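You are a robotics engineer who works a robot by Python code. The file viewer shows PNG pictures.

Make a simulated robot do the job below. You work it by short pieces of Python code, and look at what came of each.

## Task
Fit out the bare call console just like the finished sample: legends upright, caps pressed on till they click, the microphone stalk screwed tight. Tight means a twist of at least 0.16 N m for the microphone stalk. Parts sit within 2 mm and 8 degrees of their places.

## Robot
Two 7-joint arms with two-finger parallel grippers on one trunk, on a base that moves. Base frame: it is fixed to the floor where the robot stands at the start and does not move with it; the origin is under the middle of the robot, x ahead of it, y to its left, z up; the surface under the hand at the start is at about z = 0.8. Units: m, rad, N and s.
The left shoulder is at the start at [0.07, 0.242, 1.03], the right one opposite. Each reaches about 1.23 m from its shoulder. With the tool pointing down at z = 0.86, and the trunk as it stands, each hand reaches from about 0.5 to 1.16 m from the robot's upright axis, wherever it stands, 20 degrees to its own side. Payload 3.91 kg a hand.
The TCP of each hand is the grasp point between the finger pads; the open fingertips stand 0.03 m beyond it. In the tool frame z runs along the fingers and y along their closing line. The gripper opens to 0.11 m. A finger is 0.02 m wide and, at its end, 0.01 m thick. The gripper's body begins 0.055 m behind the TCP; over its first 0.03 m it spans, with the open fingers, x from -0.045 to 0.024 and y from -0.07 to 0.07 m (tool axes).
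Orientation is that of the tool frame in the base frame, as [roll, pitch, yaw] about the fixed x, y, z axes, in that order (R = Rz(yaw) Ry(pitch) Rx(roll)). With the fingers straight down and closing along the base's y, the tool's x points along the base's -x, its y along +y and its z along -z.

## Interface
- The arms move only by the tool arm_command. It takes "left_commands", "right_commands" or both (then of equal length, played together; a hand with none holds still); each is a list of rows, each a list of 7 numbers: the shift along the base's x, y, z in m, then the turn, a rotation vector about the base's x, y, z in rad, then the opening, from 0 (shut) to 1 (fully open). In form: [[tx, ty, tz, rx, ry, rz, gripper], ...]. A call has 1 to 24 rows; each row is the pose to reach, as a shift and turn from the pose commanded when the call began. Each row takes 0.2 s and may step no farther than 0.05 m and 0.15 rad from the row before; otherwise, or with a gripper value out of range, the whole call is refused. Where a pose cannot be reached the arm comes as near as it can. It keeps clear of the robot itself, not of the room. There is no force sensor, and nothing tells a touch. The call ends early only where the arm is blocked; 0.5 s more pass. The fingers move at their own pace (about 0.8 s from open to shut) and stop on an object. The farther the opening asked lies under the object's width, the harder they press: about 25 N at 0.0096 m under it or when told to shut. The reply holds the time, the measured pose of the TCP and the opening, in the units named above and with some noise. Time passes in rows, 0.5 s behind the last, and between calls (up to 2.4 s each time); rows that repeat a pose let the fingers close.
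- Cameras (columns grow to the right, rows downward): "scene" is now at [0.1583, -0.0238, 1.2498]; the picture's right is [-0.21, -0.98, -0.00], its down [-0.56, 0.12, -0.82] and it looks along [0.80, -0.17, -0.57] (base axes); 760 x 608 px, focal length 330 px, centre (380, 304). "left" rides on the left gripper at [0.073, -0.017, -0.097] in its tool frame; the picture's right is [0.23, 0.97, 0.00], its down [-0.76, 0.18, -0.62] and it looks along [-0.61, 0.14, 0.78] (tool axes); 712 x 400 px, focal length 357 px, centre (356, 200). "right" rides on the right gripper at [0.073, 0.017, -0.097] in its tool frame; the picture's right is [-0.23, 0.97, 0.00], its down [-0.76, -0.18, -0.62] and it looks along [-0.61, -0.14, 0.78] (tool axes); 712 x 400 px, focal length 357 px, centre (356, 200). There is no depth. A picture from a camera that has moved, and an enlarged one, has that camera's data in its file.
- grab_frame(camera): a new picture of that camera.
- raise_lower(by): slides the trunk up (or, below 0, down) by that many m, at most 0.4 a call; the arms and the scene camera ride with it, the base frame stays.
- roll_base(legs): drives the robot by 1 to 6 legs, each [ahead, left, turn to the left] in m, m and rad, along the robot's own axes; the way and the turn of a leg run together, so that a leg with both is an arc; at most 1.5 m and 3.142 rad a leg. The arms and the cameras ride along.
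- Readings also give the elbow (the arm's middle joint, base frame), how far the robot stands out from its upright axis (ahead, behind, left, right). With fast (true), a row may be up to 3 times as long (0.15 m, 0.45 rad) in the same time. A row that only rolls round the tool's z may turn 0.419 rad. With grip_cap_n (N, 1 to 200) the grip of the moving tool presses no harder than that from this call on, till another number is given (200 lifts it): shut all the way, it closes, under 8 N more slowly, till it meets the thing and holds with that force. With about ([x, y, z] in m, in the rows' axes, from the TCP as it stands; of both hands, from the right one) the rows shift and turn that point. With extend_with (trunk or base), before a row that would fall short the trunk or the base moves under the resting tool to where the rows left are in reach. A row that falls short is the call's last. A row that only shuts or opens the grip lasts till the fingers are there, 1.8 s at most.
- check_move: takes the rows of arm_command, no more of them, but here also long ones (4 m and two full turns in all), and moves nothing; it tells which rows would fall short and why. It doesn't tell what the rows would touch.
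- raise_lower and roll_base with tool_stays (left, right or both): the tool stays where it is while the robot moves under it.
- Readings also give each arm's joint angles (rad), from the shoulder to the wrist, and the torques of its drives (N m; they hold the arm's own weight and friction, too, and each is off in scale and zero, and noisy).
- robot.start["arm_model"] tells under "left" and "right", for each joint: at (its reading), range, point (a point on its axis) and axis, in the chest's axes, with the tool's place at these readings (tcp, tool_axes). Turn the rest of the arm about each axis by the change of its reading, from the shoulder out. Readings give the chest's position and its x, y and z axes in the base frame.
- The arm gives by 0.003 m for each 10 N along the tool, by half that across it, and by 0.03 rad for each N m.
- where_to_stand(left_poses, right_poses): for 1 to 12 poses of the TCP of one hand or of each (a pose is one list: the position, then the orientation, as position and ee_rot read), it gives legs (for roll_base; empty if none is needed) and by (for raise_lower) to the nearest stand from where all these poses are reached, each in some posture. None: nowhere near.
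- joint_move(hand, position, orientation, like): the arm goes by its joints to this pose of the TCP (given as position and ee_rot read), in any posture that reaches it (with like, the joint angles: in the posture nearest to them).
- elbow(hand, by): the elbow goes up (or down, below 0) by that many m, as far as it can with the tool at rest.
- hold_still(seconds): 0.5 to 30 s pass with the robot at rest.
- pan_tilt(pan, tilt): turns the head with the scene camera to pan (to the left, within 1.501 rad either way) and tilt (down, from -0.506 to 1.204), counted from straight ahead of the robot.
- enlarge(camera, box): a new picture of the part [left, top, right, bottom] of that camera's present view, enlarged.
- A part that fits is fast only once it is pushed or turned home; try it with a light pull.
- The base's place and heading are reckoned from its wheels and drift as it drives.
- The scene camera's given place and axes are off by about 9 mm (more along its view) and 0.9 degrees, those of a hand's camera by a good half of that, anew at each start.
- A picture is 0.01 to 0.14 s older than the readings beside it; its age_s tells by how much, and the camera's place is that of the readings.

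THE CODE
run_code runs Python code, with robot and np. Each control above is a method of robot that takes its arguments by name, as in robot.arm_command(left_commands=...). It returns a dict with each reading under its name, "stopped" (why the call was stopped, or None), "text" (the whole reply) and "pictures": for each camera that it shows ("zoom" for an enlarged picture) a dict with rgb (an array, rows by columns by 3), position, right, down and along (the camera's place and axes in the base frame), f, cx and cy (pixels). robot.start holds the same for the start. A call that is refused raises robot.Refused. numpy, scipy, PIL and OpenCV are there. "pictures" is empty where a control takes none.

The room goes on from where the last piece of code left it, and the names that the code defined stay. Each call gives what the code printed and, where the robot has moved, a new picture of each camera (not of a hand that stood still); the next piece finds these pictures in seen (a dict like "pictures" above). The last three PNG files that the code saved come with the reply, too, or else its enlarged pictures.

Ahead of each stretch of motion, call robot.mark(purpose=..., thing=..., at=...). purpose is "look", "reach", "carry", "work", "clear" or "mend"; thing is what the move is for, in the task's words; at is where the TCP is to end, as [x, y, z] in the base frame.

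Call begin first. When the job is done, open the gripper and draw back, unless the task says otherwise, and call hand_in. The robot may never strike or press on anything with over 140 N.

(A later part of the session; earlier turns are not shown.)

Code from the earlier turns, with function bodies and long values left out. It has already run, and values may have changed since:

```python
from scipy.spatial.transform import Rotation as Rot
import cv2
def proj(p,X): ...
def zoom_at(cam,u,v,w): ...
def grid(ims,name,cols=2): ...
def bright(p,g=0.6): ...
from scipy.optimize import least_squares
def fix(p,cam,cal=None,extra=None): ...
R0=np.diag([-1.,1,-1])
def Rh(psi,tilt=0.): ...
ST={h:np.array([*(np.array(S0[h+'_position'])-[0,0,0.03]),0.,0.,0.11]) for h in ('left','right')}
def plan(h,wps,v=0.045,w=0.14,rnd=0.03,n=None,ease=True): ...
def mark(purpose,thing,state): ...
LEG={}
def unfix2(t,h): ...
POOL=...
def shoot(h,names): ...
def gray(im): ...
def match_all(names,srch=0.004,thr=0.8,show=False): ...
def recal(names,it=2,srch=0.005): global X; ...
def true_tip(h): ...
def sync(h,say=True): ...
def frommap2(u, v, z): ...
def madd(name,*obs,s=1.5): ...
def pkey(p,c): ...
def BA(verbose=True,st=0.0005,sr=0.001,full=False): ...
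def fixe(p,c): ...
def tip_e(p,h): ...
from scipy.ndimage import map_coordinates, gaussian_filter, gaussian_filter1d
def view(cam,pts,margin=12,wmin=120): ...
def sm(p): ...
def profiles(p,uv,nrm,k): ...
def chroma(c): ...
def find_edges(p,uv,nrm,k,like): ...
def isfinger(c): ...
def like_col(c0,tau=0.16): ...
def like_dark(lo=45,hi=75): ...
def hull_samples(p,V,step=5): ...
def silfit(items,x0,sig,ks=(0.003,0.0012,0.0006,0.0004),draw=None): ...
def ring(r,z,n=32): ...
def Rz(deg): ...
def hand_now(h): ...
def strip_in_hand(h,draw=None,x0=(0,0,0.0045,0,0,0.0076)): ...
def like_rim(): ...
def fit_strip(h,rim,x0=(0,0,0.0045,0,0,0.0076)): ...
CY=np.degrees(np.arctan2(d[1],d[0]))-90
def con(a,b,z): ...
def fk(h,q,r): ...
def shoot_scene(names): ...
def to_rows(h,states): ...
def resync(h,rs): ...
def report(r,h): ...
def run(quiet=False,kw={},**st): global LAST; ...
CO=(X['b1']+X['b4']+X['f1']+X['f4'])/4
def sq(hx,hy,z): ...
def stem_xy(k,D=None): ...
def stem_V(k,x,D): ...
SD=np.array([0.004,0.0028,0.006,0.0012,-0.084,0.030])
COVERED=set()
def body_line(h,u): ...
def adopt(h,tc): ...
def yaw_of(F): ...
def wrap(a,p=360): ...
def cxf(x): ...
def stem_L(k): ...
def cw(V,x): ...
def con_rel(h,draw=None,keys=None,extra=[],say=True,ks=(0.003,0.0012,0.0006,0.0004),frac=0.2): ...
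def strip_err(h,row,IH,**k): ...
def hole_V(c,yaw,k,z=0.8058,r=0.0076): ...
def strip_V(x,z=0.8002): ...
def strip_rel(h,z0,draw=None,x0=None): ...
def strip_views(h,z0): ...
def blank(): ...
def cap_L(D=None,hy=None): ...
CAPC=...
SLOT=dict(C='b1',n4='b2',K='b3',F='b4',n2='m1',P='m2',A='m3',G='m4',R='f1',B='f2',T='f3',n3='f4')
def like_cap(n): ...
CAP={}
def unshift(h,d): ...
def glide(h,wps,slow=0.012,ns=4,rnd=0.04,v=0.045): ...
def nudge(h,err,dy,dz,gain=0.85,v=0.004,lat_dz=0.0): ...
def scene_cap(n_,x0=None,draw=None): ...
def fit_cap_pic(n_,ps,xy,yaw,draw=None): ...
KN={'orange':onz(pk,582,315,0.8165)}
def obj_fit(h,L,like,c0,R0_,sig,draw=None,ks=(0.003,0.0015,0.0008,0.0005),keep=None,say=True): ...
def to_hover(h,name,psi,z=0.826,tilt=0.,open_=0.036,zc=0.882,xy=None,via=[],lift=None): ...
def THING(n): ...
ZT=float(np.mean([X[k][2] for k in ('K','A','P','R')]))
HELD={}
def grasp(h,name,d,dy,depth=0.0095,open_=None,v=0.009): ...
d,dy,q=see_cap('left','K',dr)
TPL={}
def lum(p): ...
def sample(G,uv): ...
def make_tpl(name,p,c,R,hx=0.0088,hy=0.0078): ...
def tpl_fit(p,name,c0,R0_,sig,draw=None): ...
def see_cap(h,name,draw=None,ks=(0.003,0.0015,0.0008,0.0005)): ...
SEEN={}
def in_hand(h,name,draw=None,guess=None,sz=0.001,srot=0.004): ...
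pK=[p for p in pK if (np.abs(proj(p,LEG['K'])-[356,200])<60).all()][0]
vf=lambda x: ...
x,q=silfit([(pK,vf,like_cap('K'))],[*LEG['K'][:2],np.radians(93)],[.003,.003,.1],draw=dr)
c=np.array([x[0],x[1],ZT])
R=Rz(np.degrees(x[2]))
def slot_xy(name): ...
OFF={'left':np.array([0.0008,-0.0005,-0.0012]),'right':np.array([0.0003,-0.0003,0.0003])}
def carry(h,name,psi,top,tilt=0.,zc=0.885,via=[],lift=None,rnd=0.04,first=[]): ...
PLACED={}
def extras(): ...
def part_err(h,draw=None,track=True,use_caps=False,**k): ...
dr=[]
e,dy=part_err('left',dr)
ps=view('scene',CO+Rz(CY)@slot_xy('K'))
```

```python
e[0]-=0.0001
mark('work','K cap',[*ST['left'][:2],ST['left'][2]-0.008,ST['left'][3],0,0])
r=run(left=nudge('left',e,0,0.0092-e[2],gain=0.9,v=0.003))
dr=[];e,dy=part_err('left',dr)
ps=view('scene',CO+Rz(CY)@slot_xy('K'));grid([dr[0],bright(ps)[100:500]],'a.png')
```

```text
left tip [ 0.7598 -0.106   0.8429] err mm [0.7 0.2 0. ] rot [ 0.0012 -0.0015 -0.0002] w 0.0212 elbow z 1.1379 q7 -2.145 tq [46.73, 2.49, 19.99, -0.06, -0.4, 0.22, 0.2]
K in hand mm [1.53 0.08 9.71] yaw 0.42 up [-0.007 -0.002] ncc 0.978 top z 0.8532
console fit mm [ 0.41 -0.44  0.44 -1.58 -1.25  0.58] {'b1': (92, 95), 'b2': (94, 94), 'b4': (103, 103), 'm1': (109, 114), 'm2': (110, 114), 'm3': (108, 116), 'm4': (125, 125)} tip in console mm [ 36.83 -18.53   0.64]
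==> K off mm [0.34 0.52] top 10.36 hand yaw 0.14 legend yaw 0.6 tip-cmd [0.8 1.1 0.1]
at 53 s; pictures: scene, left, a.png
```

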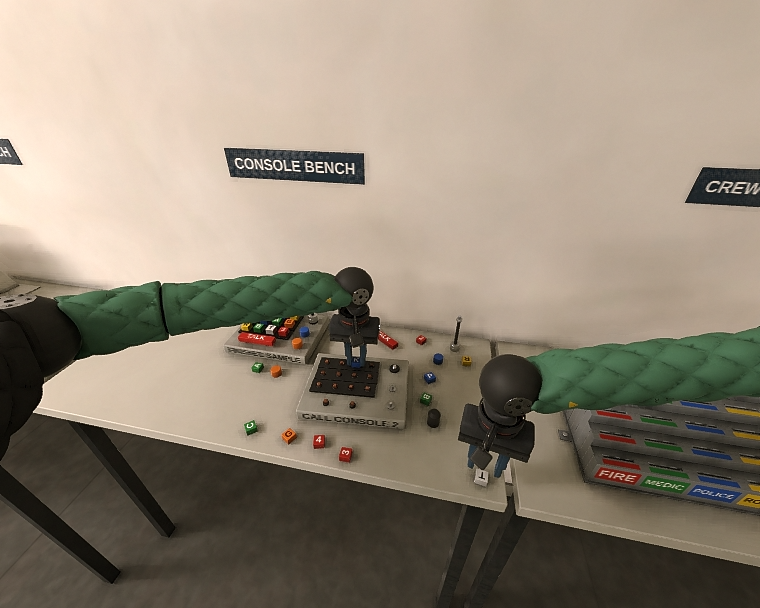

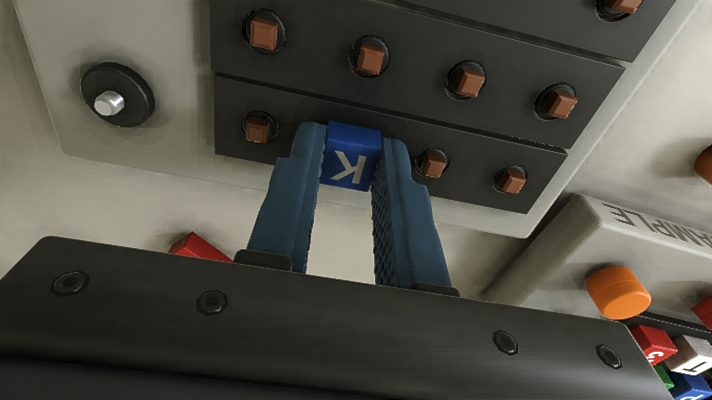

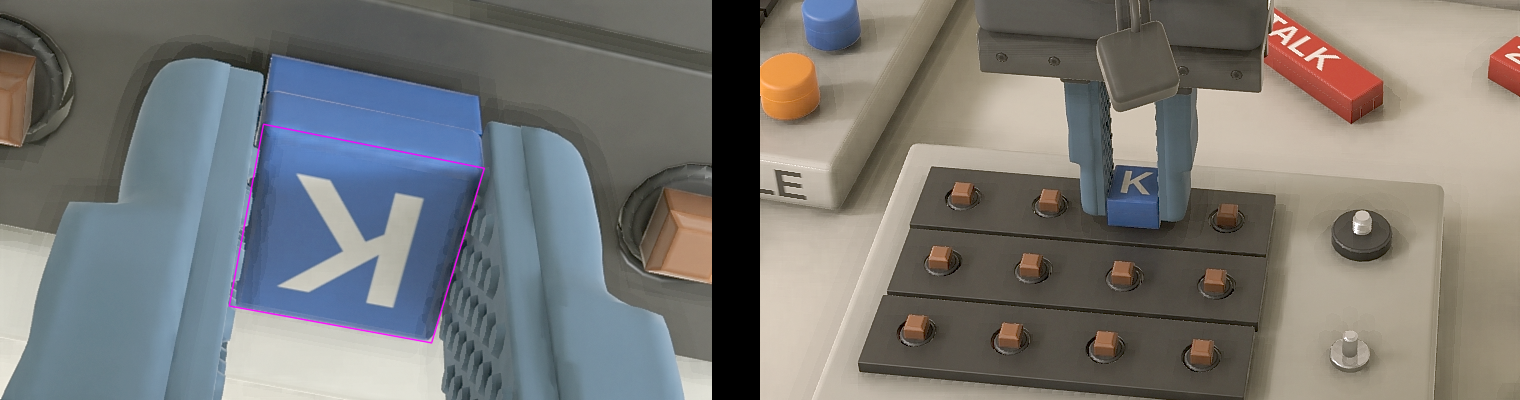

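```python
r=run(left=nudge('left',e*0.5,0,-0.0035,v=0.002)[1:])
dr=[];e,dy=part_err('left',dr);blank()
```

```text
left tip [ 0.7599 -0.106   0.8426] err mm [1.  0.4 3.2] rot [ 0.0005 -0.0034 -0.0002] w 0.0212 elbow z 1.1383 q7 -2.147 tq [42.28, 2.12, 15.22, -0.51, -0.47, 0.13, 0.19]
K in hand mm [1.58 0.09 9.63] yaw 0.42 up [-0.01  -0.001] ncc 0.978 top z 0.8528
console fit mm [ 0.33 -0.45  0.37 -1.6  -1.11  0.51] {'b1': (92, 94), 'b2': (94, 94), 'b4': (103, 103), 'm1': (111, 116), 'm2': (112, 115), 'm3': (103, 116), 'm4': (125, 125)} tip in console mm [ 36.96 -18.54   0.41]
==> K off mm [0.5  0.52] top 10.05 hand yaw 0.15 legend yaw 0.6 tip-cmd [1.1 1.2 3.4]
at 54 s; pictures: scene
```

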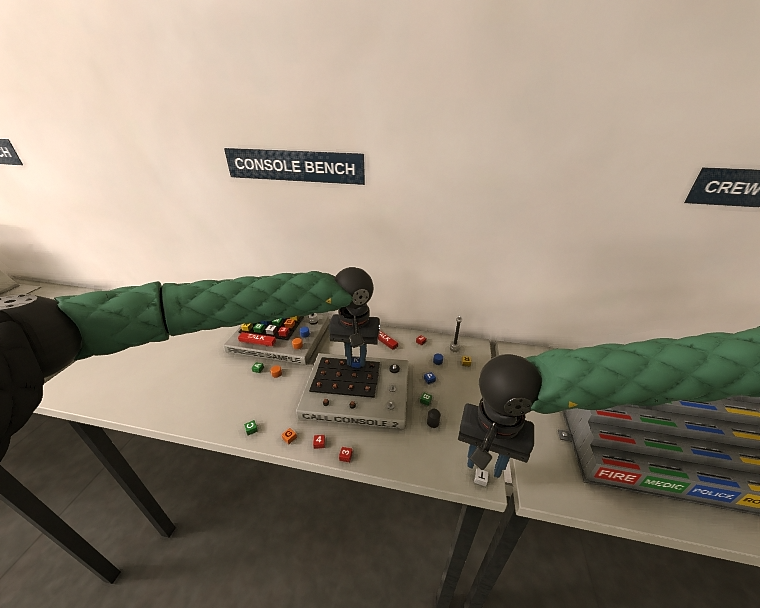

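```python
r=run(left=nudge('left',e*0,0,-0.003,v=0.0015)[1:])
dr=[];e,dy=part_err('left',dr);blank()
```

```text
left tip [ 0.7599 -0.1055  0.8418] err mm [1.  0.9 5.4] rot [ 0.0005 -0.0034 -0.0002] w 0.0212 elbow z 1.1369 q7 -2.145 tq [39.13, 2.47, 12.81, -1.87, -0.77, -0.16, 0.19]
K in hand mm [1.61 0.1  9.62] yaw 0.44 up [-0.012 -0.   ] ncc 0.979 top z 0.8513
console fit mm [ 0.66 -1.29 -0.26 -1.17 -2.37 -0.9 ] {'b1': (93, 94), 'b2': (94, 95), 'b4': (102, 103), 'm1': (112, 115), 'm2': (110, 115), 'm3': (102, 116), 'm4': (126, 126)} tip in console mm [ 36.57 -18.94  -0.5 ]
==> K off mm [0.13 0.12] top 9.13 hand yaw 0.13 legend yaw 0.6 tip-cmd [0.6 0.9 5.5]
at 54 s; pictures: scene
```

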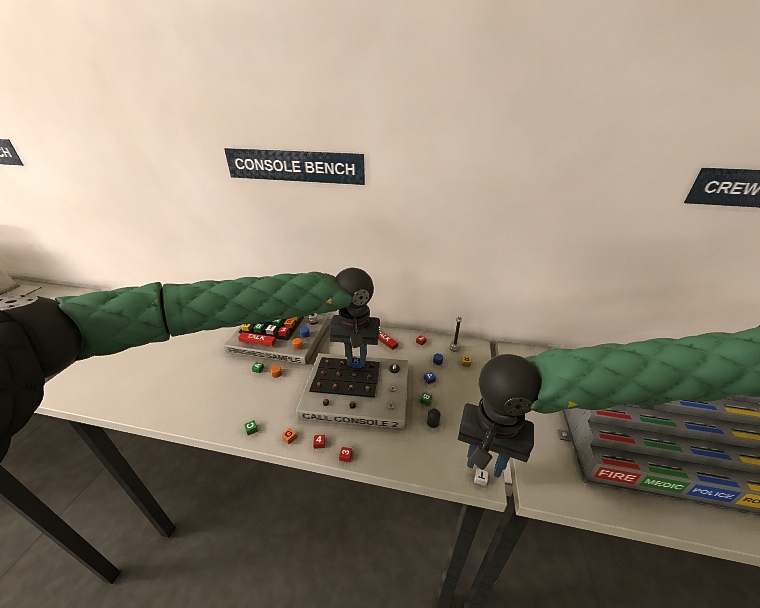

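```python
r=run(left=nudge('left',e*0,0,-0.002,v=0.002)[1:]);e,dy=part_err('left',say=False)
r=run(left=nudge('left',e*0,0,0.0086+0.002,v=0.004)[1:]);e,dy=part_err('left',say=False);blank()
```

```text
left tip [ 0.76   -0.1055  0.8417] err mm [1.1 0.8 7.3] rot [-0.0007 -0.0071  0.0008] w 0.0212 elbow z 1.1369 q7 -2.147 tq [36.69, 2.15, 10.18, -1.81, -0.8, -0.43, 0.18]
K in hand mm [1.67 0.12 9.6 ] yaw 0.48 up [-0.013 -0.001] ncc 0.979 top z 0.8513
==> K off mm [0.18 0.13] top 9.09 hand yaw 0.11 legend yaw 0.6 tip-cmd [0.6 0.9 7.5]
left tip [ 0.7599 -0.1054  0.8417] err mm [ 1.   1.  -3.3] rot [ 0.0037 -0.0002 -0.0002] w 0.0212 elbow z 1.1369 q7 -2.145 tq [52.47, 6.3, 24.55, -1.82, -1.17, 0.2, 0.23]
K in hand mm [1.67 0.11 9.75] yaw 0.45 up [-0.007 -0.002] ncc 0.978 top z 0.8511
==> K off mm [0.18 0.18] top 9.15 hand yaw 0.11 legend yaw 0.6 tip-cmd [ 0.6  1.  -3.2]
at 56 s; pictures: scene
```

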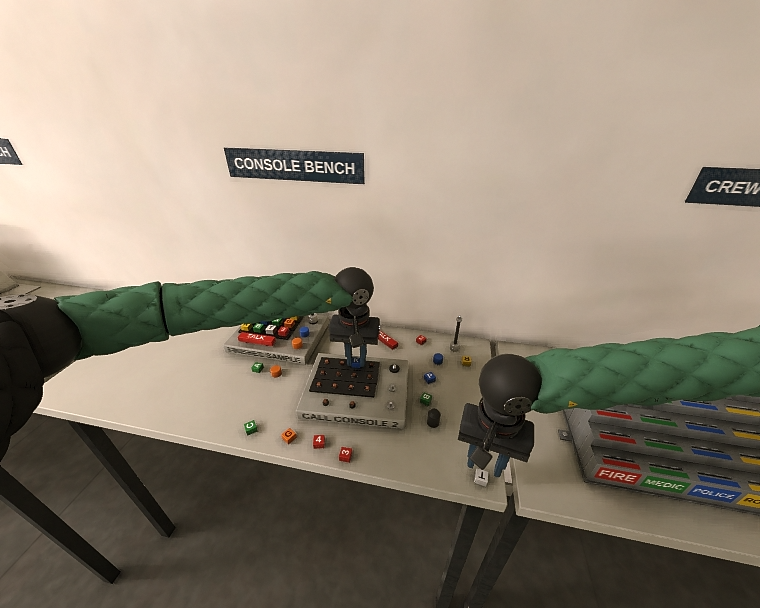

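```python
def release(h,w=0.029):
    name=HELD[h]['name'];c=ST[h].copy();c[5]=w;mark('clear',THING(name),c);run(quiet=True,**{h:[c]})
    if name in CAPC: 
        PLACED[name]=slot_xy(name)+[0,0,0.0091];COVERED.update(['t1','t2'] if name=='TALK' else [SLOT[name]])
def pick(h,name,psi,**k):
    to_hover(h,name,psi,**k);dr=[];d,dy,q=see_cap(h,name,dr)
    if not(np.abs(d[:2]).max()<0.004 and abs(dy)<4 and q[0]>0.4*q[1]): grid(dr,'a.png');raise RuntimeError('check the picture')
    r=grasp(h,name,d,dy);n=in_hand(h,name,dr);grid(dr,'a.png');assert n>0.9 and 0.019<r[h+'_grip_width']<0.023
release('left');pick('left','A',CAP['A'][2])
```

```text
left tip [0.8377 0.1452 0.8252] err mm [ 0.8  1.8 -0.8] rot [-0.002   0.0004 -0.004 ] w 0.0355 elbow z 1.1364 q7 -1.073 tq [46.77, 3.62, 21.6, 1.04, -0.15, 0.04, 0.26]
A top minus tip mm [ -1.36  -1.64 -10.25] yaw diff 0.82 [(117, 178)] moved [-0. -0.] ST err [ 1.3  1.6 -0.5]
left tip [0.8355 0.1416 0.8052] err mm [-0.  -0.3 -1. ] rot [ 0.0025  0.0028 -0.0023] w 0.0216 elbow z 1.1246 q7 -1.058 tq [47.0, 5.39, 21.46, 1.12, -0.11, 0.05, 0.18]
A in hand mm [ 1.64  0.07 10.  ] yaw 0.09 up [-0.    -0.002] ncc 0.985 top z 0.8155
at 62 s; pictures: scene, left, a.png
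```

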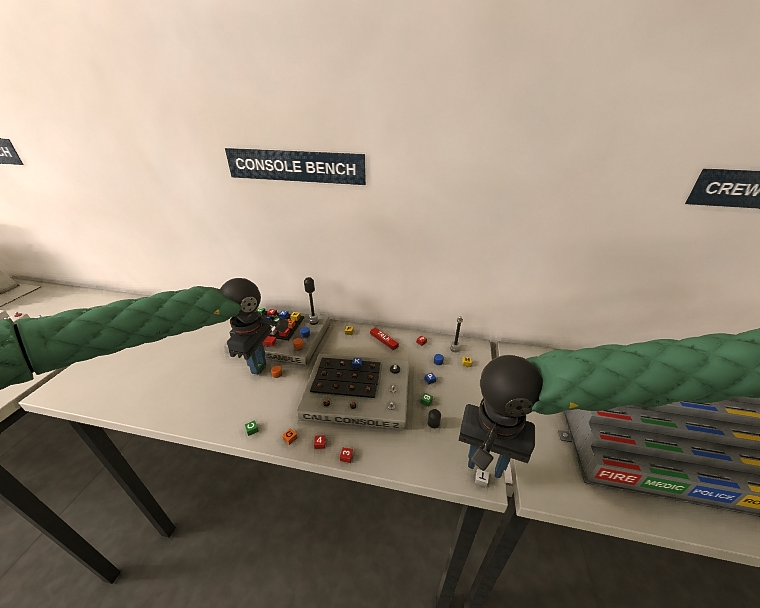

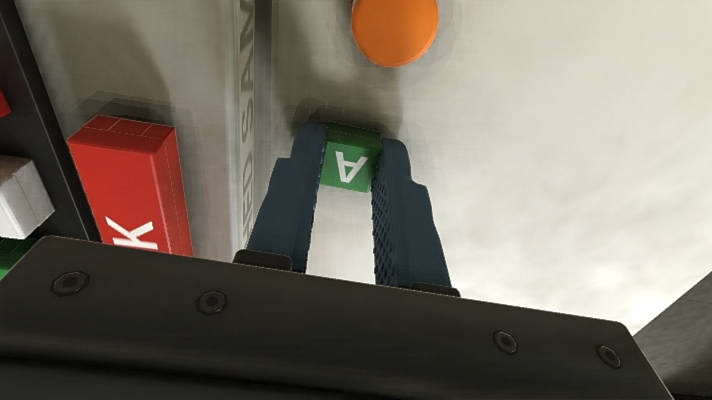

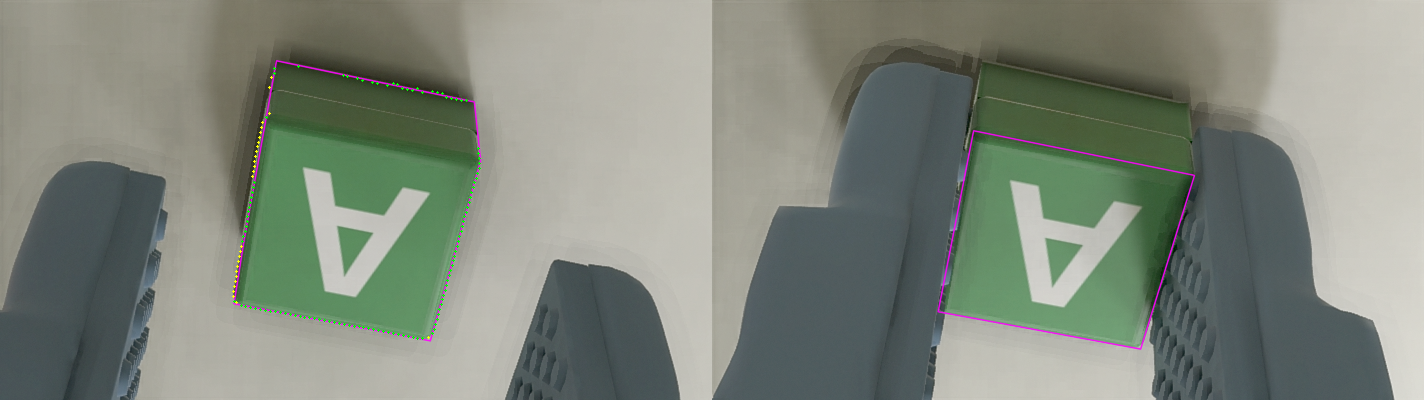

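```python
def grasp(h,name,d,dy,depth=0.0095,open_=None,v=0.009,gain=0.35):
    a=ST[h].copy();g=a.copy();g[:2]+=gain*d[:2];g[2]+=d[2]-depth;g[3]+=dy*0.7
    if open_: g[5]=open_
    m=g.copy();m[2]=a[2]+0.6*(g[2]-a[2])
    s=plan(h,[m,g],v=v,rnd=0.004);c=s[-1].copy();c[5]=0
    return run(**{h:np.vstack([s,c])})
def press_pull(h,down,up,v=0.003):
    a=ST[h].copy();n=int(np.ceil(down/v));rows=[a-[0,0,down*k/n,0,0,0] for k in range(1,n+1)];rows.append(rows[-1]);b=rows[-1]
    m=int(np.ceil((down+up)/0.006));rows+=[b+[0,0,(down+up)*k/m,0,0,0] for k in range(1,m+1)]
    return run(**{h:np.array(rows)})
def seat(h,e,dy=0,home=0.0091,force=0.008,gain=0.65,**k):
    name=HELD[h]['name'];e=e-[0.0001,0.0001,0]
    assert np.hypot(*e[:2])<0.003,'far off'
    a=ST[h];mark('work',THING(name),[*a[:2],a[2]+home-e[2],a[3],a[4],0])
    run(**{h:nudge(h,e,dy*(abs(dy)>0.5),home-e[2],gain=gain,v=0.003)})
    e,dy=part_err(h,say=False,**k);assert e[2]<home+0.0025 and np.hypot(*e[:2])<0.0012,'not on the stem'
    press_pull(h,force,0.002);dr=[];e,dy=part_err(h,dr,say=False,**k)
    ps=view('scene',CO+Rz(CY)@slot_xy(name));grid(dr[:1]+[bright(ps)[100:500]],'a.png')
    print('SEATED' if e[2]<home+0.0006 else 'NOT HOME',name);return e
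r=carry('left','A',CY,0.0175);e,dy=part_err('left');e=seat('left',e,dy)
```

```text
left tip [ 0.7229 -0.0934  0.8483] err mm [ 0.3 -0.8 -2.7] rot [-0.0015  0.0005 -0.0016] w 0.0215 elbow z 1.1471 q7 -2.084 tq [46.89, 1.33, 21.96, 0.95, -0.12, -0.04, 0.2]
A in hand mm [ 1.4   0.04 10.35] yaw 0.02 up [-0.003  0.002] ncc 0.983 top z 0.8588
console fit mm [-0.3  -1.06 -0.82 -0.45 -2.18  1.9 ] {'b1': (76, 80), 'b4': (78, 84), 'm1': (91, 92), 'm2': (92, 92), 'm4': (99, 99), 'f1': (95, 111), 'f2': (104, 109), 'f3': (111, 111), 'f4': (119, 119)} tip in console mm [ -2.12 -18.11   6.9 ]
==> A off mm [-0.71  0.91] top 17.25 hand yaw -0.09 legend yaw -0.1 tip-cmd [ 0.7  0.6 -1.8]
left tip [ 0.7233 -0.0929  0.842 ] err mm [ 0.4  0.4 -0.9] rot [-0.0015  0.0005 -0.0016] w 0.0215 elbow z 1.1408 q7 -2.086 tq [44.53, 2.93, 19.69, 0.55, -0.29, 0.25, 0.15]
A in hand mm [ 1.45  0.05 10.27] yaw 0.02 up [-0.008  0.005] ncc 0.985 top z 0.8528
==> A off mm [-0.07  0.5 ] top 10.29 hand yaw -0.08 legend yaw -0.1 tip-cmd [ 0.8  0.7 -0.5]
left tip [ 0.7251 -0.0942  0.8413] err mm [ 2.2 -0.8 -3.6] rot [-0.0027  0.0031 -0.0016] w 0.0215 elbow z 1.1391 q7 -2.087 tq [49.73, 2.19, 23.1, 0.26, -0.65, 0.28, 0.2]
A in hand mm [ 1.47  0.01 10.27] yaw 0.05 up [-0.009  0.005] ncc 0.985 top z 0.8517
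==> A off mm [0.11 0.07] top 9.18 hand yaw -0.12 legend yaw -0.1 tip-cmd [ 0.8  0.2 -3.6]
SEATED A
at 68 s; pictures: scene, left, a.png
```

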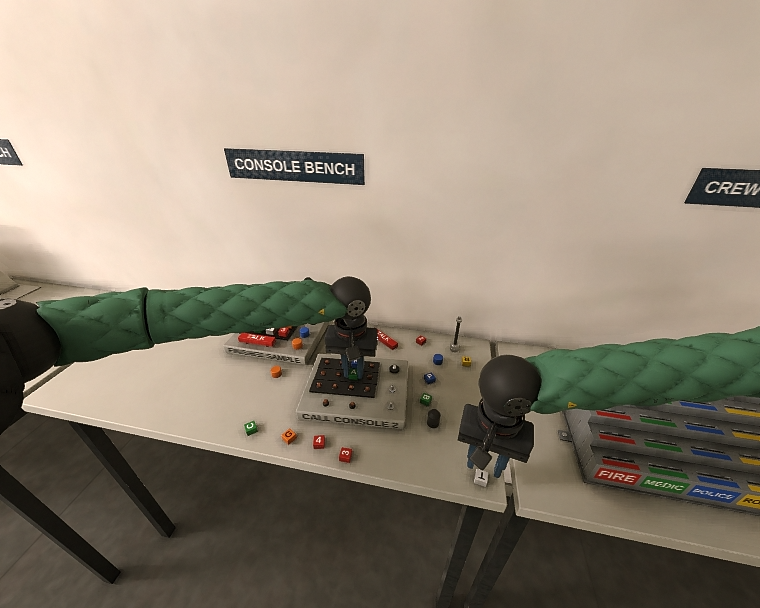

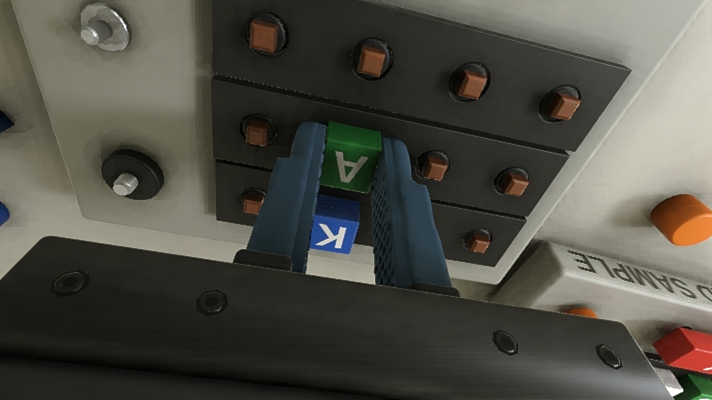

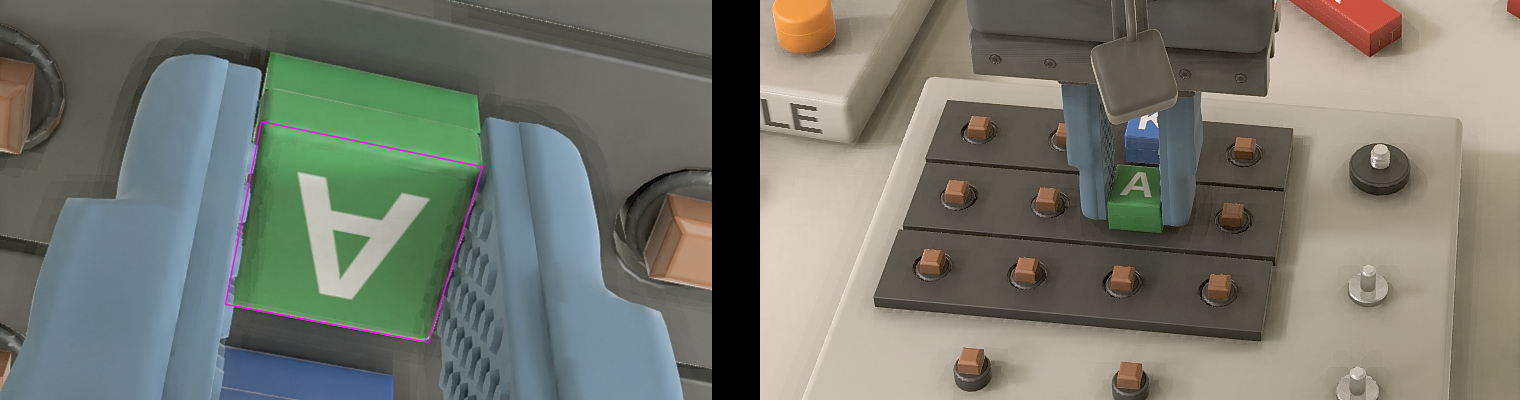

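```python
OFF['left']=np.array([0.0007,0.0005,-0.0015])
release('left');pick('left','C',CAP['C'][2])
r=carry('left','C',CY+0.05,0.0175);e,dy=part_err('left');e=seat('left',e,dy)
```

```text
left tip [0.6505 0.1423 0.8249] err mm [-0.8 -0.8 -1.1] rot [ 0.0011 -0.0002 -0.001 ] w 0.0353 elbow z 1.1148 q7 0.019 tq [38.22, 5.98, 20.28, 2.62, -0.22, -0.04, 0.14]
C top minus tip mm [ 0.57 -0.57 -8.9 ] yaw diff 0.16 [(129, 179)] moved [-0.1 -0.8] ST err [-0.7 -0.3 -1.9]
left tip [0.6533 0.144  0.8054] err mm [ 1.8  1.1 -2.2] rot [ 0.0014  0.0021 -0.0029] w 0.0215 elbow z 1.1107 q7 0.016 tq [38.56, 6.94, 19.88, 2.65, -0.14, 0.05, 0.18]
C in hand mm [-0.45 -0.01  8.39] yaw 0.74 up [-0.001 -0.003] ncc 0.987 top z 0.8156
left tip [ 0.787 -0.036  0.851] err mm [ 1.8 -1.3 -1.9] rot [ 0.0012  0.0017 -0.0055] w 0.0214 elbow z 1.1447 q7 -2.241 tq [48.64, 2.32, 21.14, 0.42, -0.13, 0.18, 0.26]
C in hand mm [-0.61 -0.07  8.53] yaw 0.8 up [-0.008  0.001] ncc 0.969 top z 0.8586
console fit mm [ 0.48 -0.   -0.94 -1.72 -1.38  0.58] {'b2': (99, 99), 'b4': (120, 120), 'm1': (98, 112), 'm2': (119, 119)} tip in console mm [38.2  56.16  8.81]
==> C off mm [-0.4  -0.94] top 17.34 hand yaw -0.14 legend yaw 0.7 tip-cmd [ 0.2 -0.2 -1.8]
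left tip [ 0.7865 -0.0353  0.8452] err mm [ 0.7 -1.2  0.5] rot [ 0.0019  0.0036 -0.0055] w 0.0214 elbow z 1.1443 q7 -2.244 tq [46.95, 3.19, 19.9, 0.29, -0.46, 0.01, 0.21]
C in hand mm [-0.44 -0.04  8.27] yaw 0.83 up [-0.011  0.   ] ncc 0.975 top z 0.8532
==> C off mm [0.35 0.31] top 10.61 hand yaw -0.24 legend yaw 0.6 tip-cmd [ 0.6  0.2 -0. ]
left tip [ 0.7858 -0.0352  0.8431] err mm [-0.  -1.  -3.6] rot [ 0.004   0.0007 -0.0045] w 0.0214 elbow z 1.1383 q7 -2.239 tq [50.37, 5.24, 22.57, -0.39, -0.63, 0.51, 0.12]
C in hand mm [-0.46 -0.01  8.32] yaw 0.57 up [-0.017  0.002] ncc 0.974 top z 0.8516
==> C off mm [-0.07  0.03] top 9.49 hand yaw -0.11 legend yaw 0.5 tip-cmd [ 0.1  0.  -3.2]
SEATED C
at 83 s; pictures: scene, left, a.png
```

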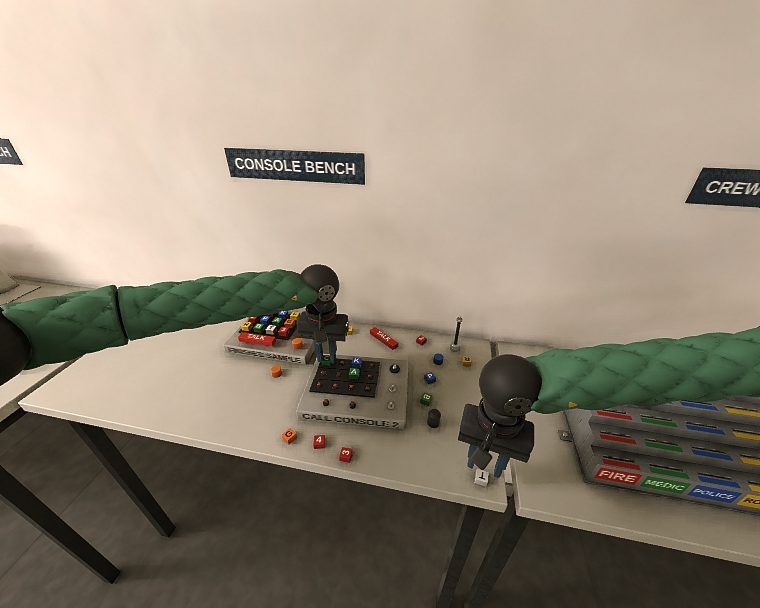

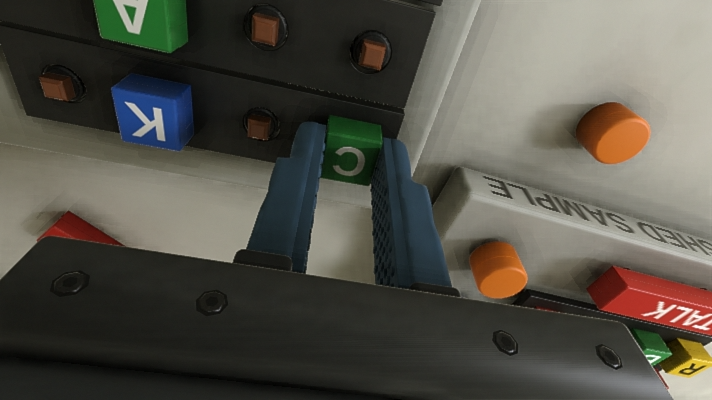

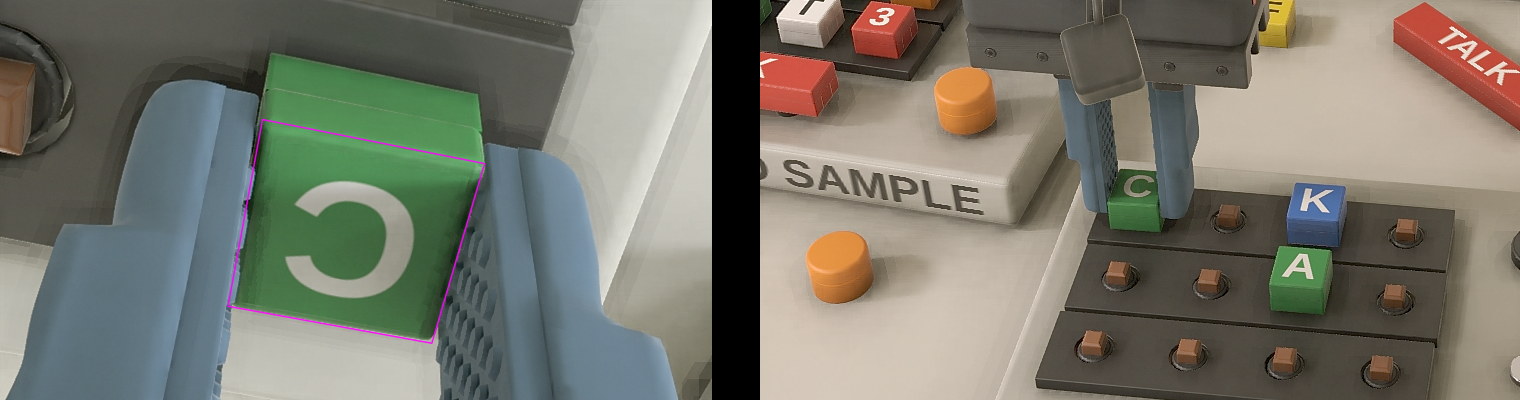

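```python
release('left');pick('left','n4',CAP['n4'][2])
r=carry('left','n4',CY+0.05,0.0175);e,dy=part_err('left');e=seat('left',e,dy)
```

```text
left tip [0.5866 0.003  0.8253] err mm [ 0.7  0.8 -0.7] rot [0.004  0.0025 0.0002] w 0.0352 elbow z 1.1198 q7 -1.705 tq [40.02, 3.33, 19.57, 2.67, -0.14, -0.07, 0.16]
n4 top minus tip mm [-0.21 -0.42 -9.92] yaw diff -0.49 [(152, 178)] moved [-0.3  0.8] ST err [-0.1  1.2 -0.8]
left tip [0.5858 0.0016 0.8064] err mm [-0.  -0.5 -0.2] rot [ 0.006   0.0022 -0.0038] w 0.0212 elbow z 1.1134 q7 -1.717 tq [39.79, 3.9, 19.21, 3.26, -0.16, 0.0, 0.2]
n4 in hand mm [-0.03  0.11  9.12] yaw -0.02 up [-0.001  0.   ] ncc 0.977 top z 0.8149
left tip [ 0.7731 -0.0687  0.8503] err mm [ 0.6  1.9 -1.9] rot [-0.0001 -0.0021  0.0025] w 0.0212 elbow z 1.1417 q7 -2.183 tq [48.06, 1.96, 21.96, 0.97, -0.17, 0.04, 0.2]
n4 in hand mm [0.24 0.13 8.71] yaw -0.09 up [-0.013  0.006] ncc 0.96 top z 0.859
console fit mm [ 0.73  0.76  0.42  1.01 -2.14  0.28] {'b4': (108, 108), 'm1': (105, 109), 'm2': (111, 112)} tip in console mm [36.82 19.68  7.57]
==> n4 off mm [-0.95  0.79] top 16.28 hand yaw 0.24 legend yaw 0.2 tip-cmd [-0.2  1.6 -2.3]
left tip [ 0.7739 -0.0715  0.8433] err mm [ 0.9 -0.2 -1.7] rot [ 0.005   0.0004 -0.0045] w 0.0212 elbow z 1.1408 q7 -2.196 tq [48.25, -1.19, 22.2, 0.2, -0.39, -0.69, 0.16]
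n4 in hand mm [0.39 0.16 8.47] yaw -0.13 up [-0.017  0.003] ncc 0.962 top z 0.8521
==> n4 off mm [ 0.85 -0.26] top 9.74 hand yaw -0.21 legend yaw -0.3 tip-cmd [ 0.5  0.8 -1.4]
left tip [ 0.7741 -0.0709  0.8426] err mm [ 1.1  0.3 -4.4] rot [ 0.005   0.0036 -0.0055] w 0.0212 elbow z 1.1368 q7 -2.197 tq [51.72, 0.76, 25.43, 0.5, -0.42, -0.62, 0.21]
n4 in hand mm [0.43 0.16 8.36] yaw -0.13 up [-0.021 -0.   ] ncc 0.961 top z 0.8515
==> n4 off mm [0.47 0.16] top 8.51 hand yaw -0.24 legend yaw -0.4 tip-cmd [ 0.2  1.3 -4.6]
SEATED n4
at 93 s; pictures: scene, left, a.png
```

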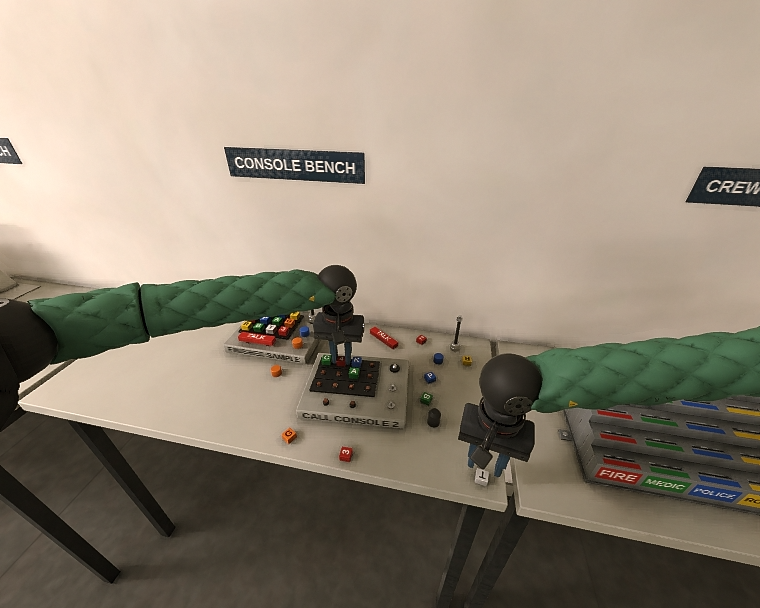

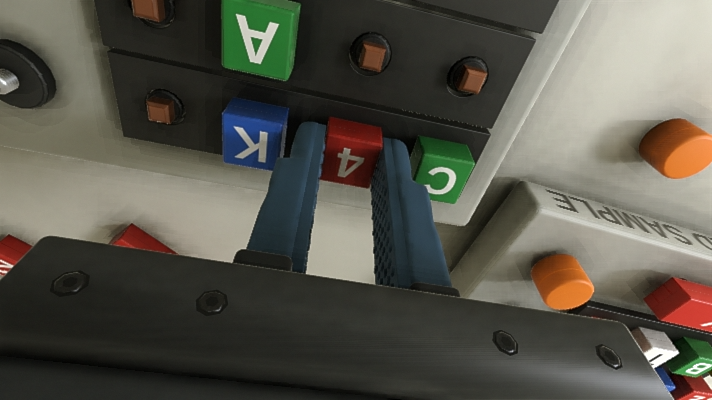

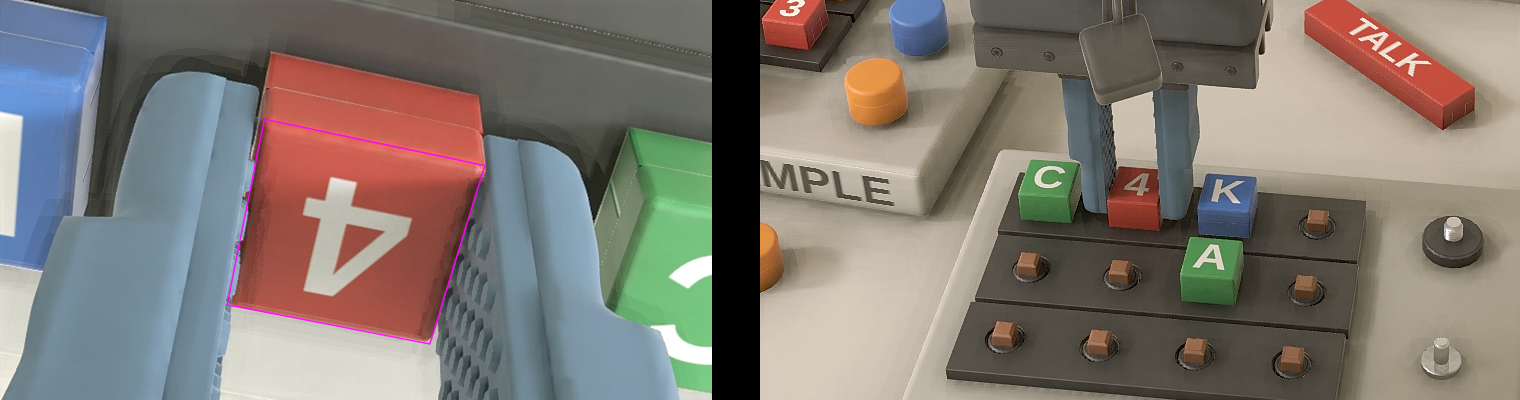

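```python
def part_err(h,draw=None,track=True,use_caps=False,**k):
    name=HELD[h]['name']
    if track and name in TPL: in_hand(h,name,draw,guess=HELD[h],sz=0.00008,srot=0.002)
    tc,Fc=con_rel(h,extra=extras() if use_caps else [],**k)
    e=tc+Fc@HELD[h]['c']-slot_xy(name);dy=wrap(yaw_of(Fc),90)
    print('==>',name,'off mm',np.round(e[:2]*1e3,2),'top',round(e[2]*1e3,2),'hand yaw',round(dy,2),'legend yaw',round(yaw_of(Fc@HELD[h]['R']),1),'tip-cmd',np.round((CO+Rz(CY)@tc-ST[h][:3])*1e3,1));return e,dy
release('left',0.028);pick('left','G',CAP['G'][2])
r=carry('left','G',CY+0.05,0.0175);e,dy=part_err('left');e=seat('left',e,dy,gain=0.55)
```

```text
left tip [0.613  0.063  0.8238] err mm [ 0.3  0.1 -2.2] rot [ 0.0051 -0.0025 -0.0034] w 0.0361 elbow z 1.1168 q7 -1.054 tq [39.76, 4.79, 19.36, 3.1, -0.05, 0.03, 0.18]
G top minus tip mm [-0.21 -1.01 -8.2 ] yaw diff 0.46 [(124, 178)] moved [0.5 1.1] ST err [ 0.7  2.1 -2.6]
left tip [0.612  0.0639 0.8087] err mm [-0.6  1.5  0.4] rot [ 0.0045 -0.0016  0.002 ] w 0.0213 elbow z 1.1089 q7 -1.047 tq [38.96, 5.4, 19.4, 2.89, -0.14, 0.15, 0.21]
G in hand mm [ 0.58 -0.12  7.23] yaw 0.37 up [ 0.003 -0.001] ncc 0.93 top z 0.8142
left tip [ 0.7117 -0.1307  0.8536] err mm [ 0.3 -0.9 -0.5] rot [ 0.0018 -0.0027  0.0045] w 0.0213 elbow z 1.1374 q7 -2.035 tq [46.85, 0.84, 21.88, 0.87, -0.16, 0.04, 0.16]
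G in hand mm [ 0.57 -0.11  7.22] yaw -0.3 up [ 0.005 -0.007] ncc 0.935 top z 0.861
console fit mm [ 0.45 -1.15 -0.18 -1.63 -1.16  0.04] {'b4': (76, 78), 'm1': (86, 91), 'm2': (87, 88), 'f1': (103, 109), 'f2': (95, 108), 'f3': (105, 109), 'f4': (108, 108)} tip in console mm [ -0.76 -57.94  11.59]
==> G off mm [-0.21 -1.08] top 18.81 hand yaw 0.26 legend yaw -0.0 tip-cmd [ 0.2 -0.4 -0.2]
left tip [ 0.7129 -0.1295  0.8461] err mm [ 1.1 -0.2  1.7] rot [ 0.0008 -0.0087  0.0026] w 0.0213 elbow z 1.1385 q7 -2.037 tq [42.72, 3.36, 17.47, 1.27, 0.09, 0.96, 0.18]
G in hand mm [ 0.58 -0.11  7.22] yaw -0.27 up [ 0.002 -0.004] ncc 0.946 top z 0.852
==> G off mm [-0.17  0.14] top 10.12 hand yaw 0.26 legend yaw -0.0 tip-cmd [0.3 0.1 0.8]
left tip [ 0.7126 -0.1308  0.8437] err mm [ 0.8 -1.5 -2.7] rot [ 0.0009 -0.0024 -0.0045] w 0.0213 elbow z 1.1337 q7 -2.047 tq [45.41, 1.81, 20.15, 1.39, 0.11, 0.24, 0.15]
G in hand mm [ 0.65 -0.09  7.23] yaw -0.46 up [ 0.006 -0.003] ncc 0.944 top z 0.8518
==> G off mm [ 0.33 -0.08] top 8.91 hand yaw -0.17 legend yaw -0.6 tip-cmd [ 0.6 -0.2 -2.4]
SEATED G
at 104 s; pictures: scene, left, a.png
```

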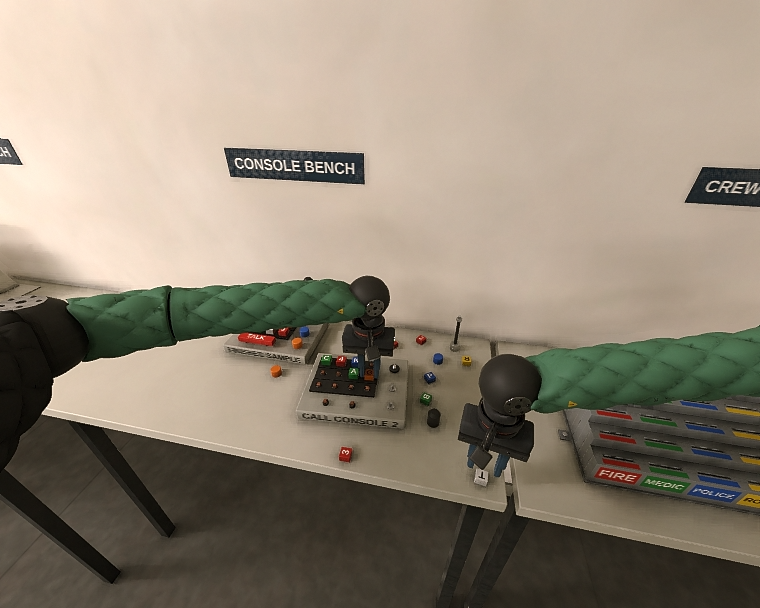

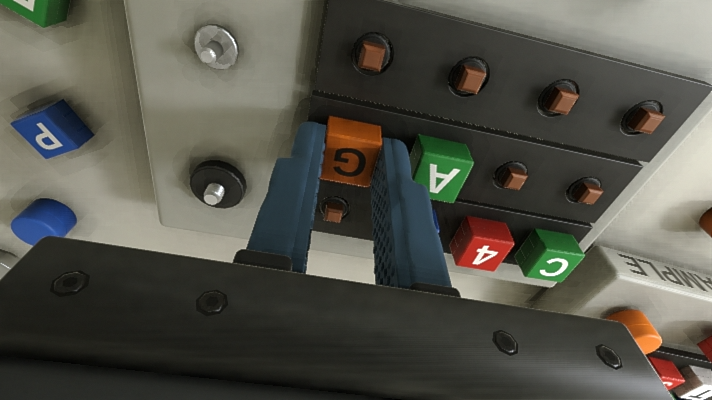

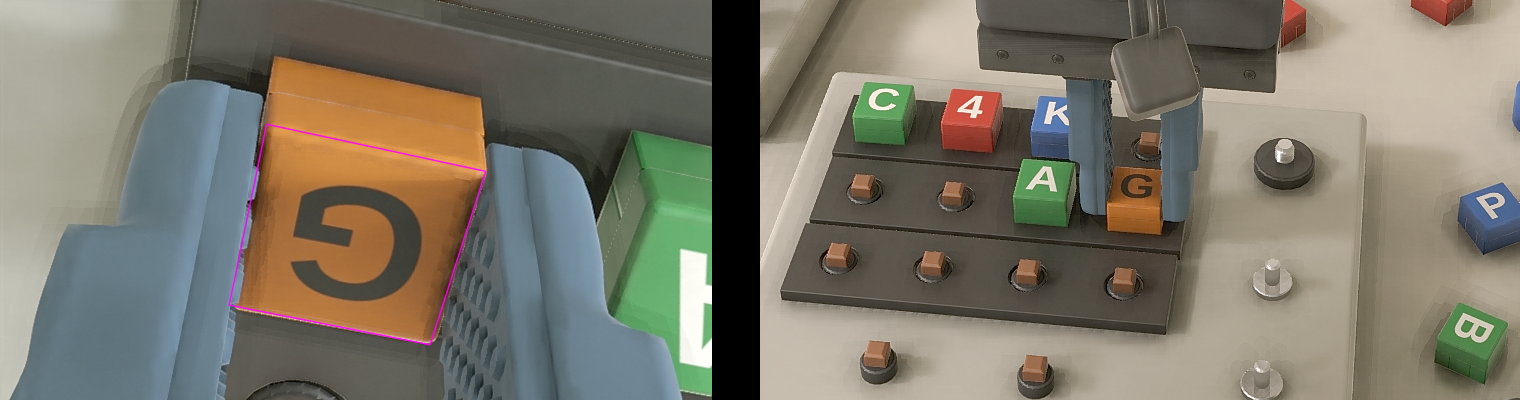

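```python
def grasp(h,name,d,dy,depth=0.0095,open_=None,v=0.009,gain=0.35,ztop=None):
    a=ST[h].copy();g=a.copy();g[:2]+=gain*d[:2];g[3]+=dy*0.7
    g[2]=0.6*((ztop or ZT)-depth+(0.0008 if h=='left' else -0.0002))+0.4*(a[2]+d[2]-depth)
    if open_: g[5]=open_
    m=g.copy();m[2]=a[2]+0.6*(g[2]-a[2])
    s=plan(h,[m,g],v=v,rnd=0.004);c=s[-1].copy();c[5]=0
    return run(**{h:np.vstack([s,c])})
release('left',0.028);pick('left','n3',CAP['n3'][2])
r=carry('left','n3',CY+0.05,0.0175);e,dy=part_err('left');e=seat('left',e,dy,gain=0.55)
```

```text
left tip [ 0.5469 -0.0484  0.8242] err mm [ 1.3 -0.7 -1.8] rot [ 0.0025 -0.0017  0.    ] w 0.0354 elbow z 1.0926 q7 -0.286 tq [39.73, 0.98, 18.76, 2.94, -0.22, 0.05, 0.22]
n3 top minus tip mm [ -0.14  -0.09 -10.31] yaw diff -0.31 [(114, 177)] moved [0.7 0.4] ST err [ 0.8  0.5 -0.5]
left tip [ 0.5452 -0.048   0.8052] err mm [-0.3 -0.2 -1.2] rot [ 0.0077  0.0028 -0.0031] w 0.0213 elbow z 1.0807 q7 -0.304 tq [39.79, 1.86, 19.2, 3.94, -0.1, 0.05, 0.21]
n3 in hand mm [-0.72  0.03  9.6 ] yaw 0.21 up [-0.001  0.   ] ncc 0.982 top z 0.8147
left tip [ 0.6779 -0.1192  0.8491] err mm [ 1.2 -1.2 -2.6] rot [-0.0002  0.0011  0.0005] w 0.0213 elbow z 1.1372 q7 -1.979 tq [45.35, 0.37, 21.23, 1.14, -0.19, 0.03, 0.2]
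n3 in hand mm [-0.75  0.05  9.6 ] yaw 0.0 up [0.006 0.001] ncc 0.977 top z 0.8587
console fit mm [ 0.26  0.37 -0.69 -0.84 -2.47 -2.17] {'b4': (71, 72), 'm1': (75, 79), 'm2': (77, 80), 'f1': (89, 93), 'f2': (84, 93), 'f3': (91, 92), 't1': (95, 117), 't2': (113, 116)} tip in console mm [-37.37 -57.5    7.5 ]
==> n3 off mm [-0.11 -0.48] top 17.1 hand yaw 0.12 legend yaw 0.1 tip-cmd [ 0.5  0.1 -1.9]
left tip [ 0.6779 -0.1186  0.8442] err mm [ 1.  -0.8  0.5] rot [-0.0002  0.0011 -0.0015] w 0.0213 elbow z 1.1328 q7 -1.984 tq [43.41, 1.73, 18.94, 0.43, -0.29, 0.05, 0.26]
n3 in hand mm [-0.74  0.04  9.59] yaw -0.02 up [0.007 0.001] ncc 0.979 top z 0.8518
==> n3 off mm [0.3  0.48] top 10.38 hand yaw 0.11 legend yaw 0.1 tip-cmd [ 0.9  0.6 -0.6]
left tip [ 0.6773 -0.1179  0.8421] err mm [ 0.4 -0.1 -3.6] rot [ 0.0006 -0.0002 -0.0015] w 0.0213 elbow z 1.1319 q7 -1.983 tq [47.73, 3.21, 23.1, 0.42, -0.48, 0.25, 0.21]
n3 in hand mm [-0.61  0.06  9.59] yaw 0.01 up [ 0.005 -0.   ] ncc 0.98 top z 0.8512
==> n3 off mm [0.08 0.09] top 9.19 hand yaw 0.09 legend yaw 0.1 tip-cmd [ 0.5  0.3 -3.8]
SEATED n3
at 117 s; pictures: scene, left, a.png
```

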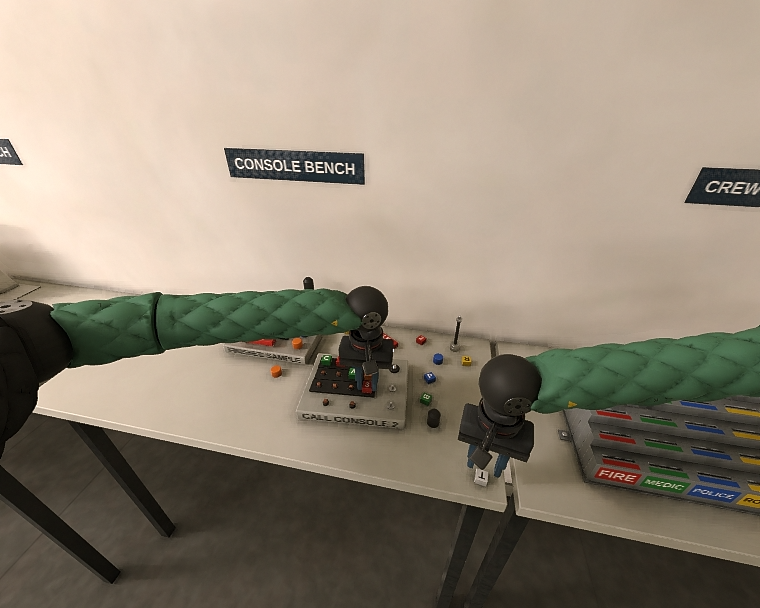

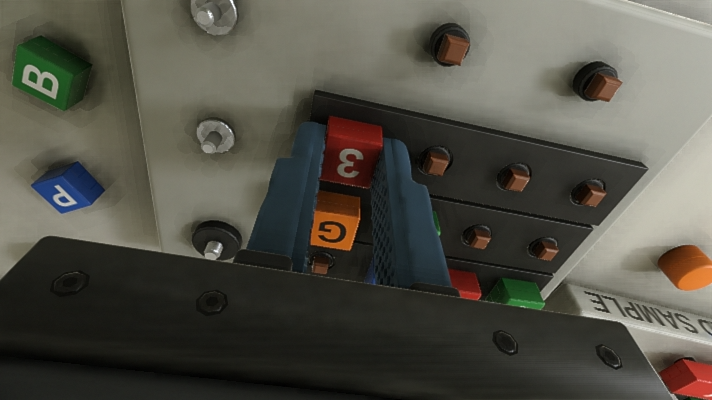

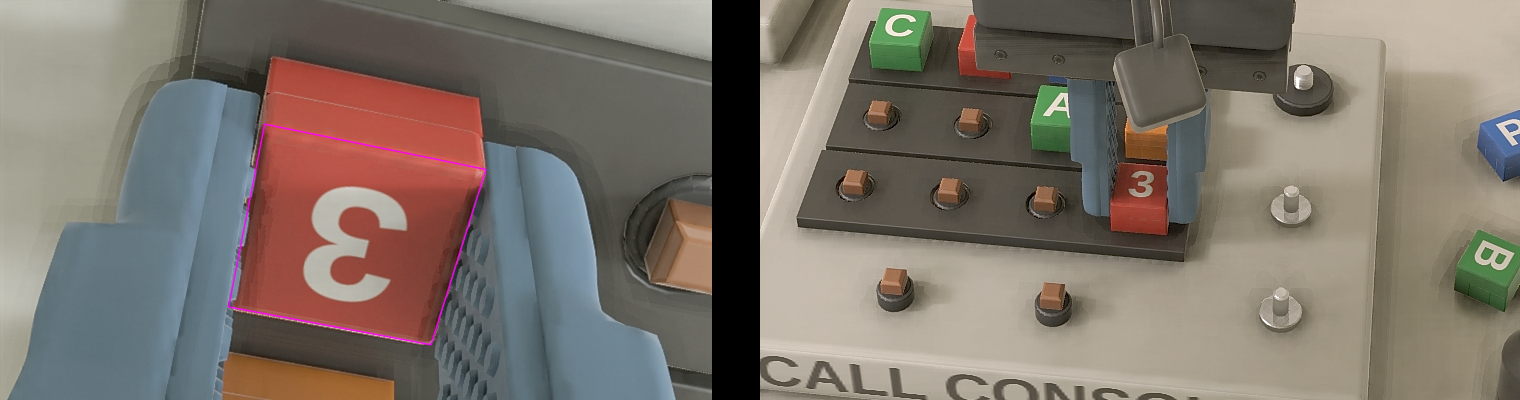

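```python
def con_cam(h):
    "console pose in the world of the present reading"
    tc,Fc=con_rel(h,say=False);t,F=hand_now(h);R=F@Fc.T;return R,t-R@tc
Rc,oc=con_cam('left')
pp=[fix(zoom_at('left',u,v,120),'left') for u,v in((214,20),(214,137),(215,238))]
pps=view('scene',[con(-0.08,-0.11,0.84),con(0.04,-0.11,0.84)])
pko=view('scene',KN['orange']);pks=view('scene',[0.93,0.01,0.85])
grid([bright(p,0.8) for p in pp],'a.png');grid([bright(pps,0.8),bright(pko,0.8)],'b.png')
```

```text
at 117 s; pictures: a.png, b.png
```

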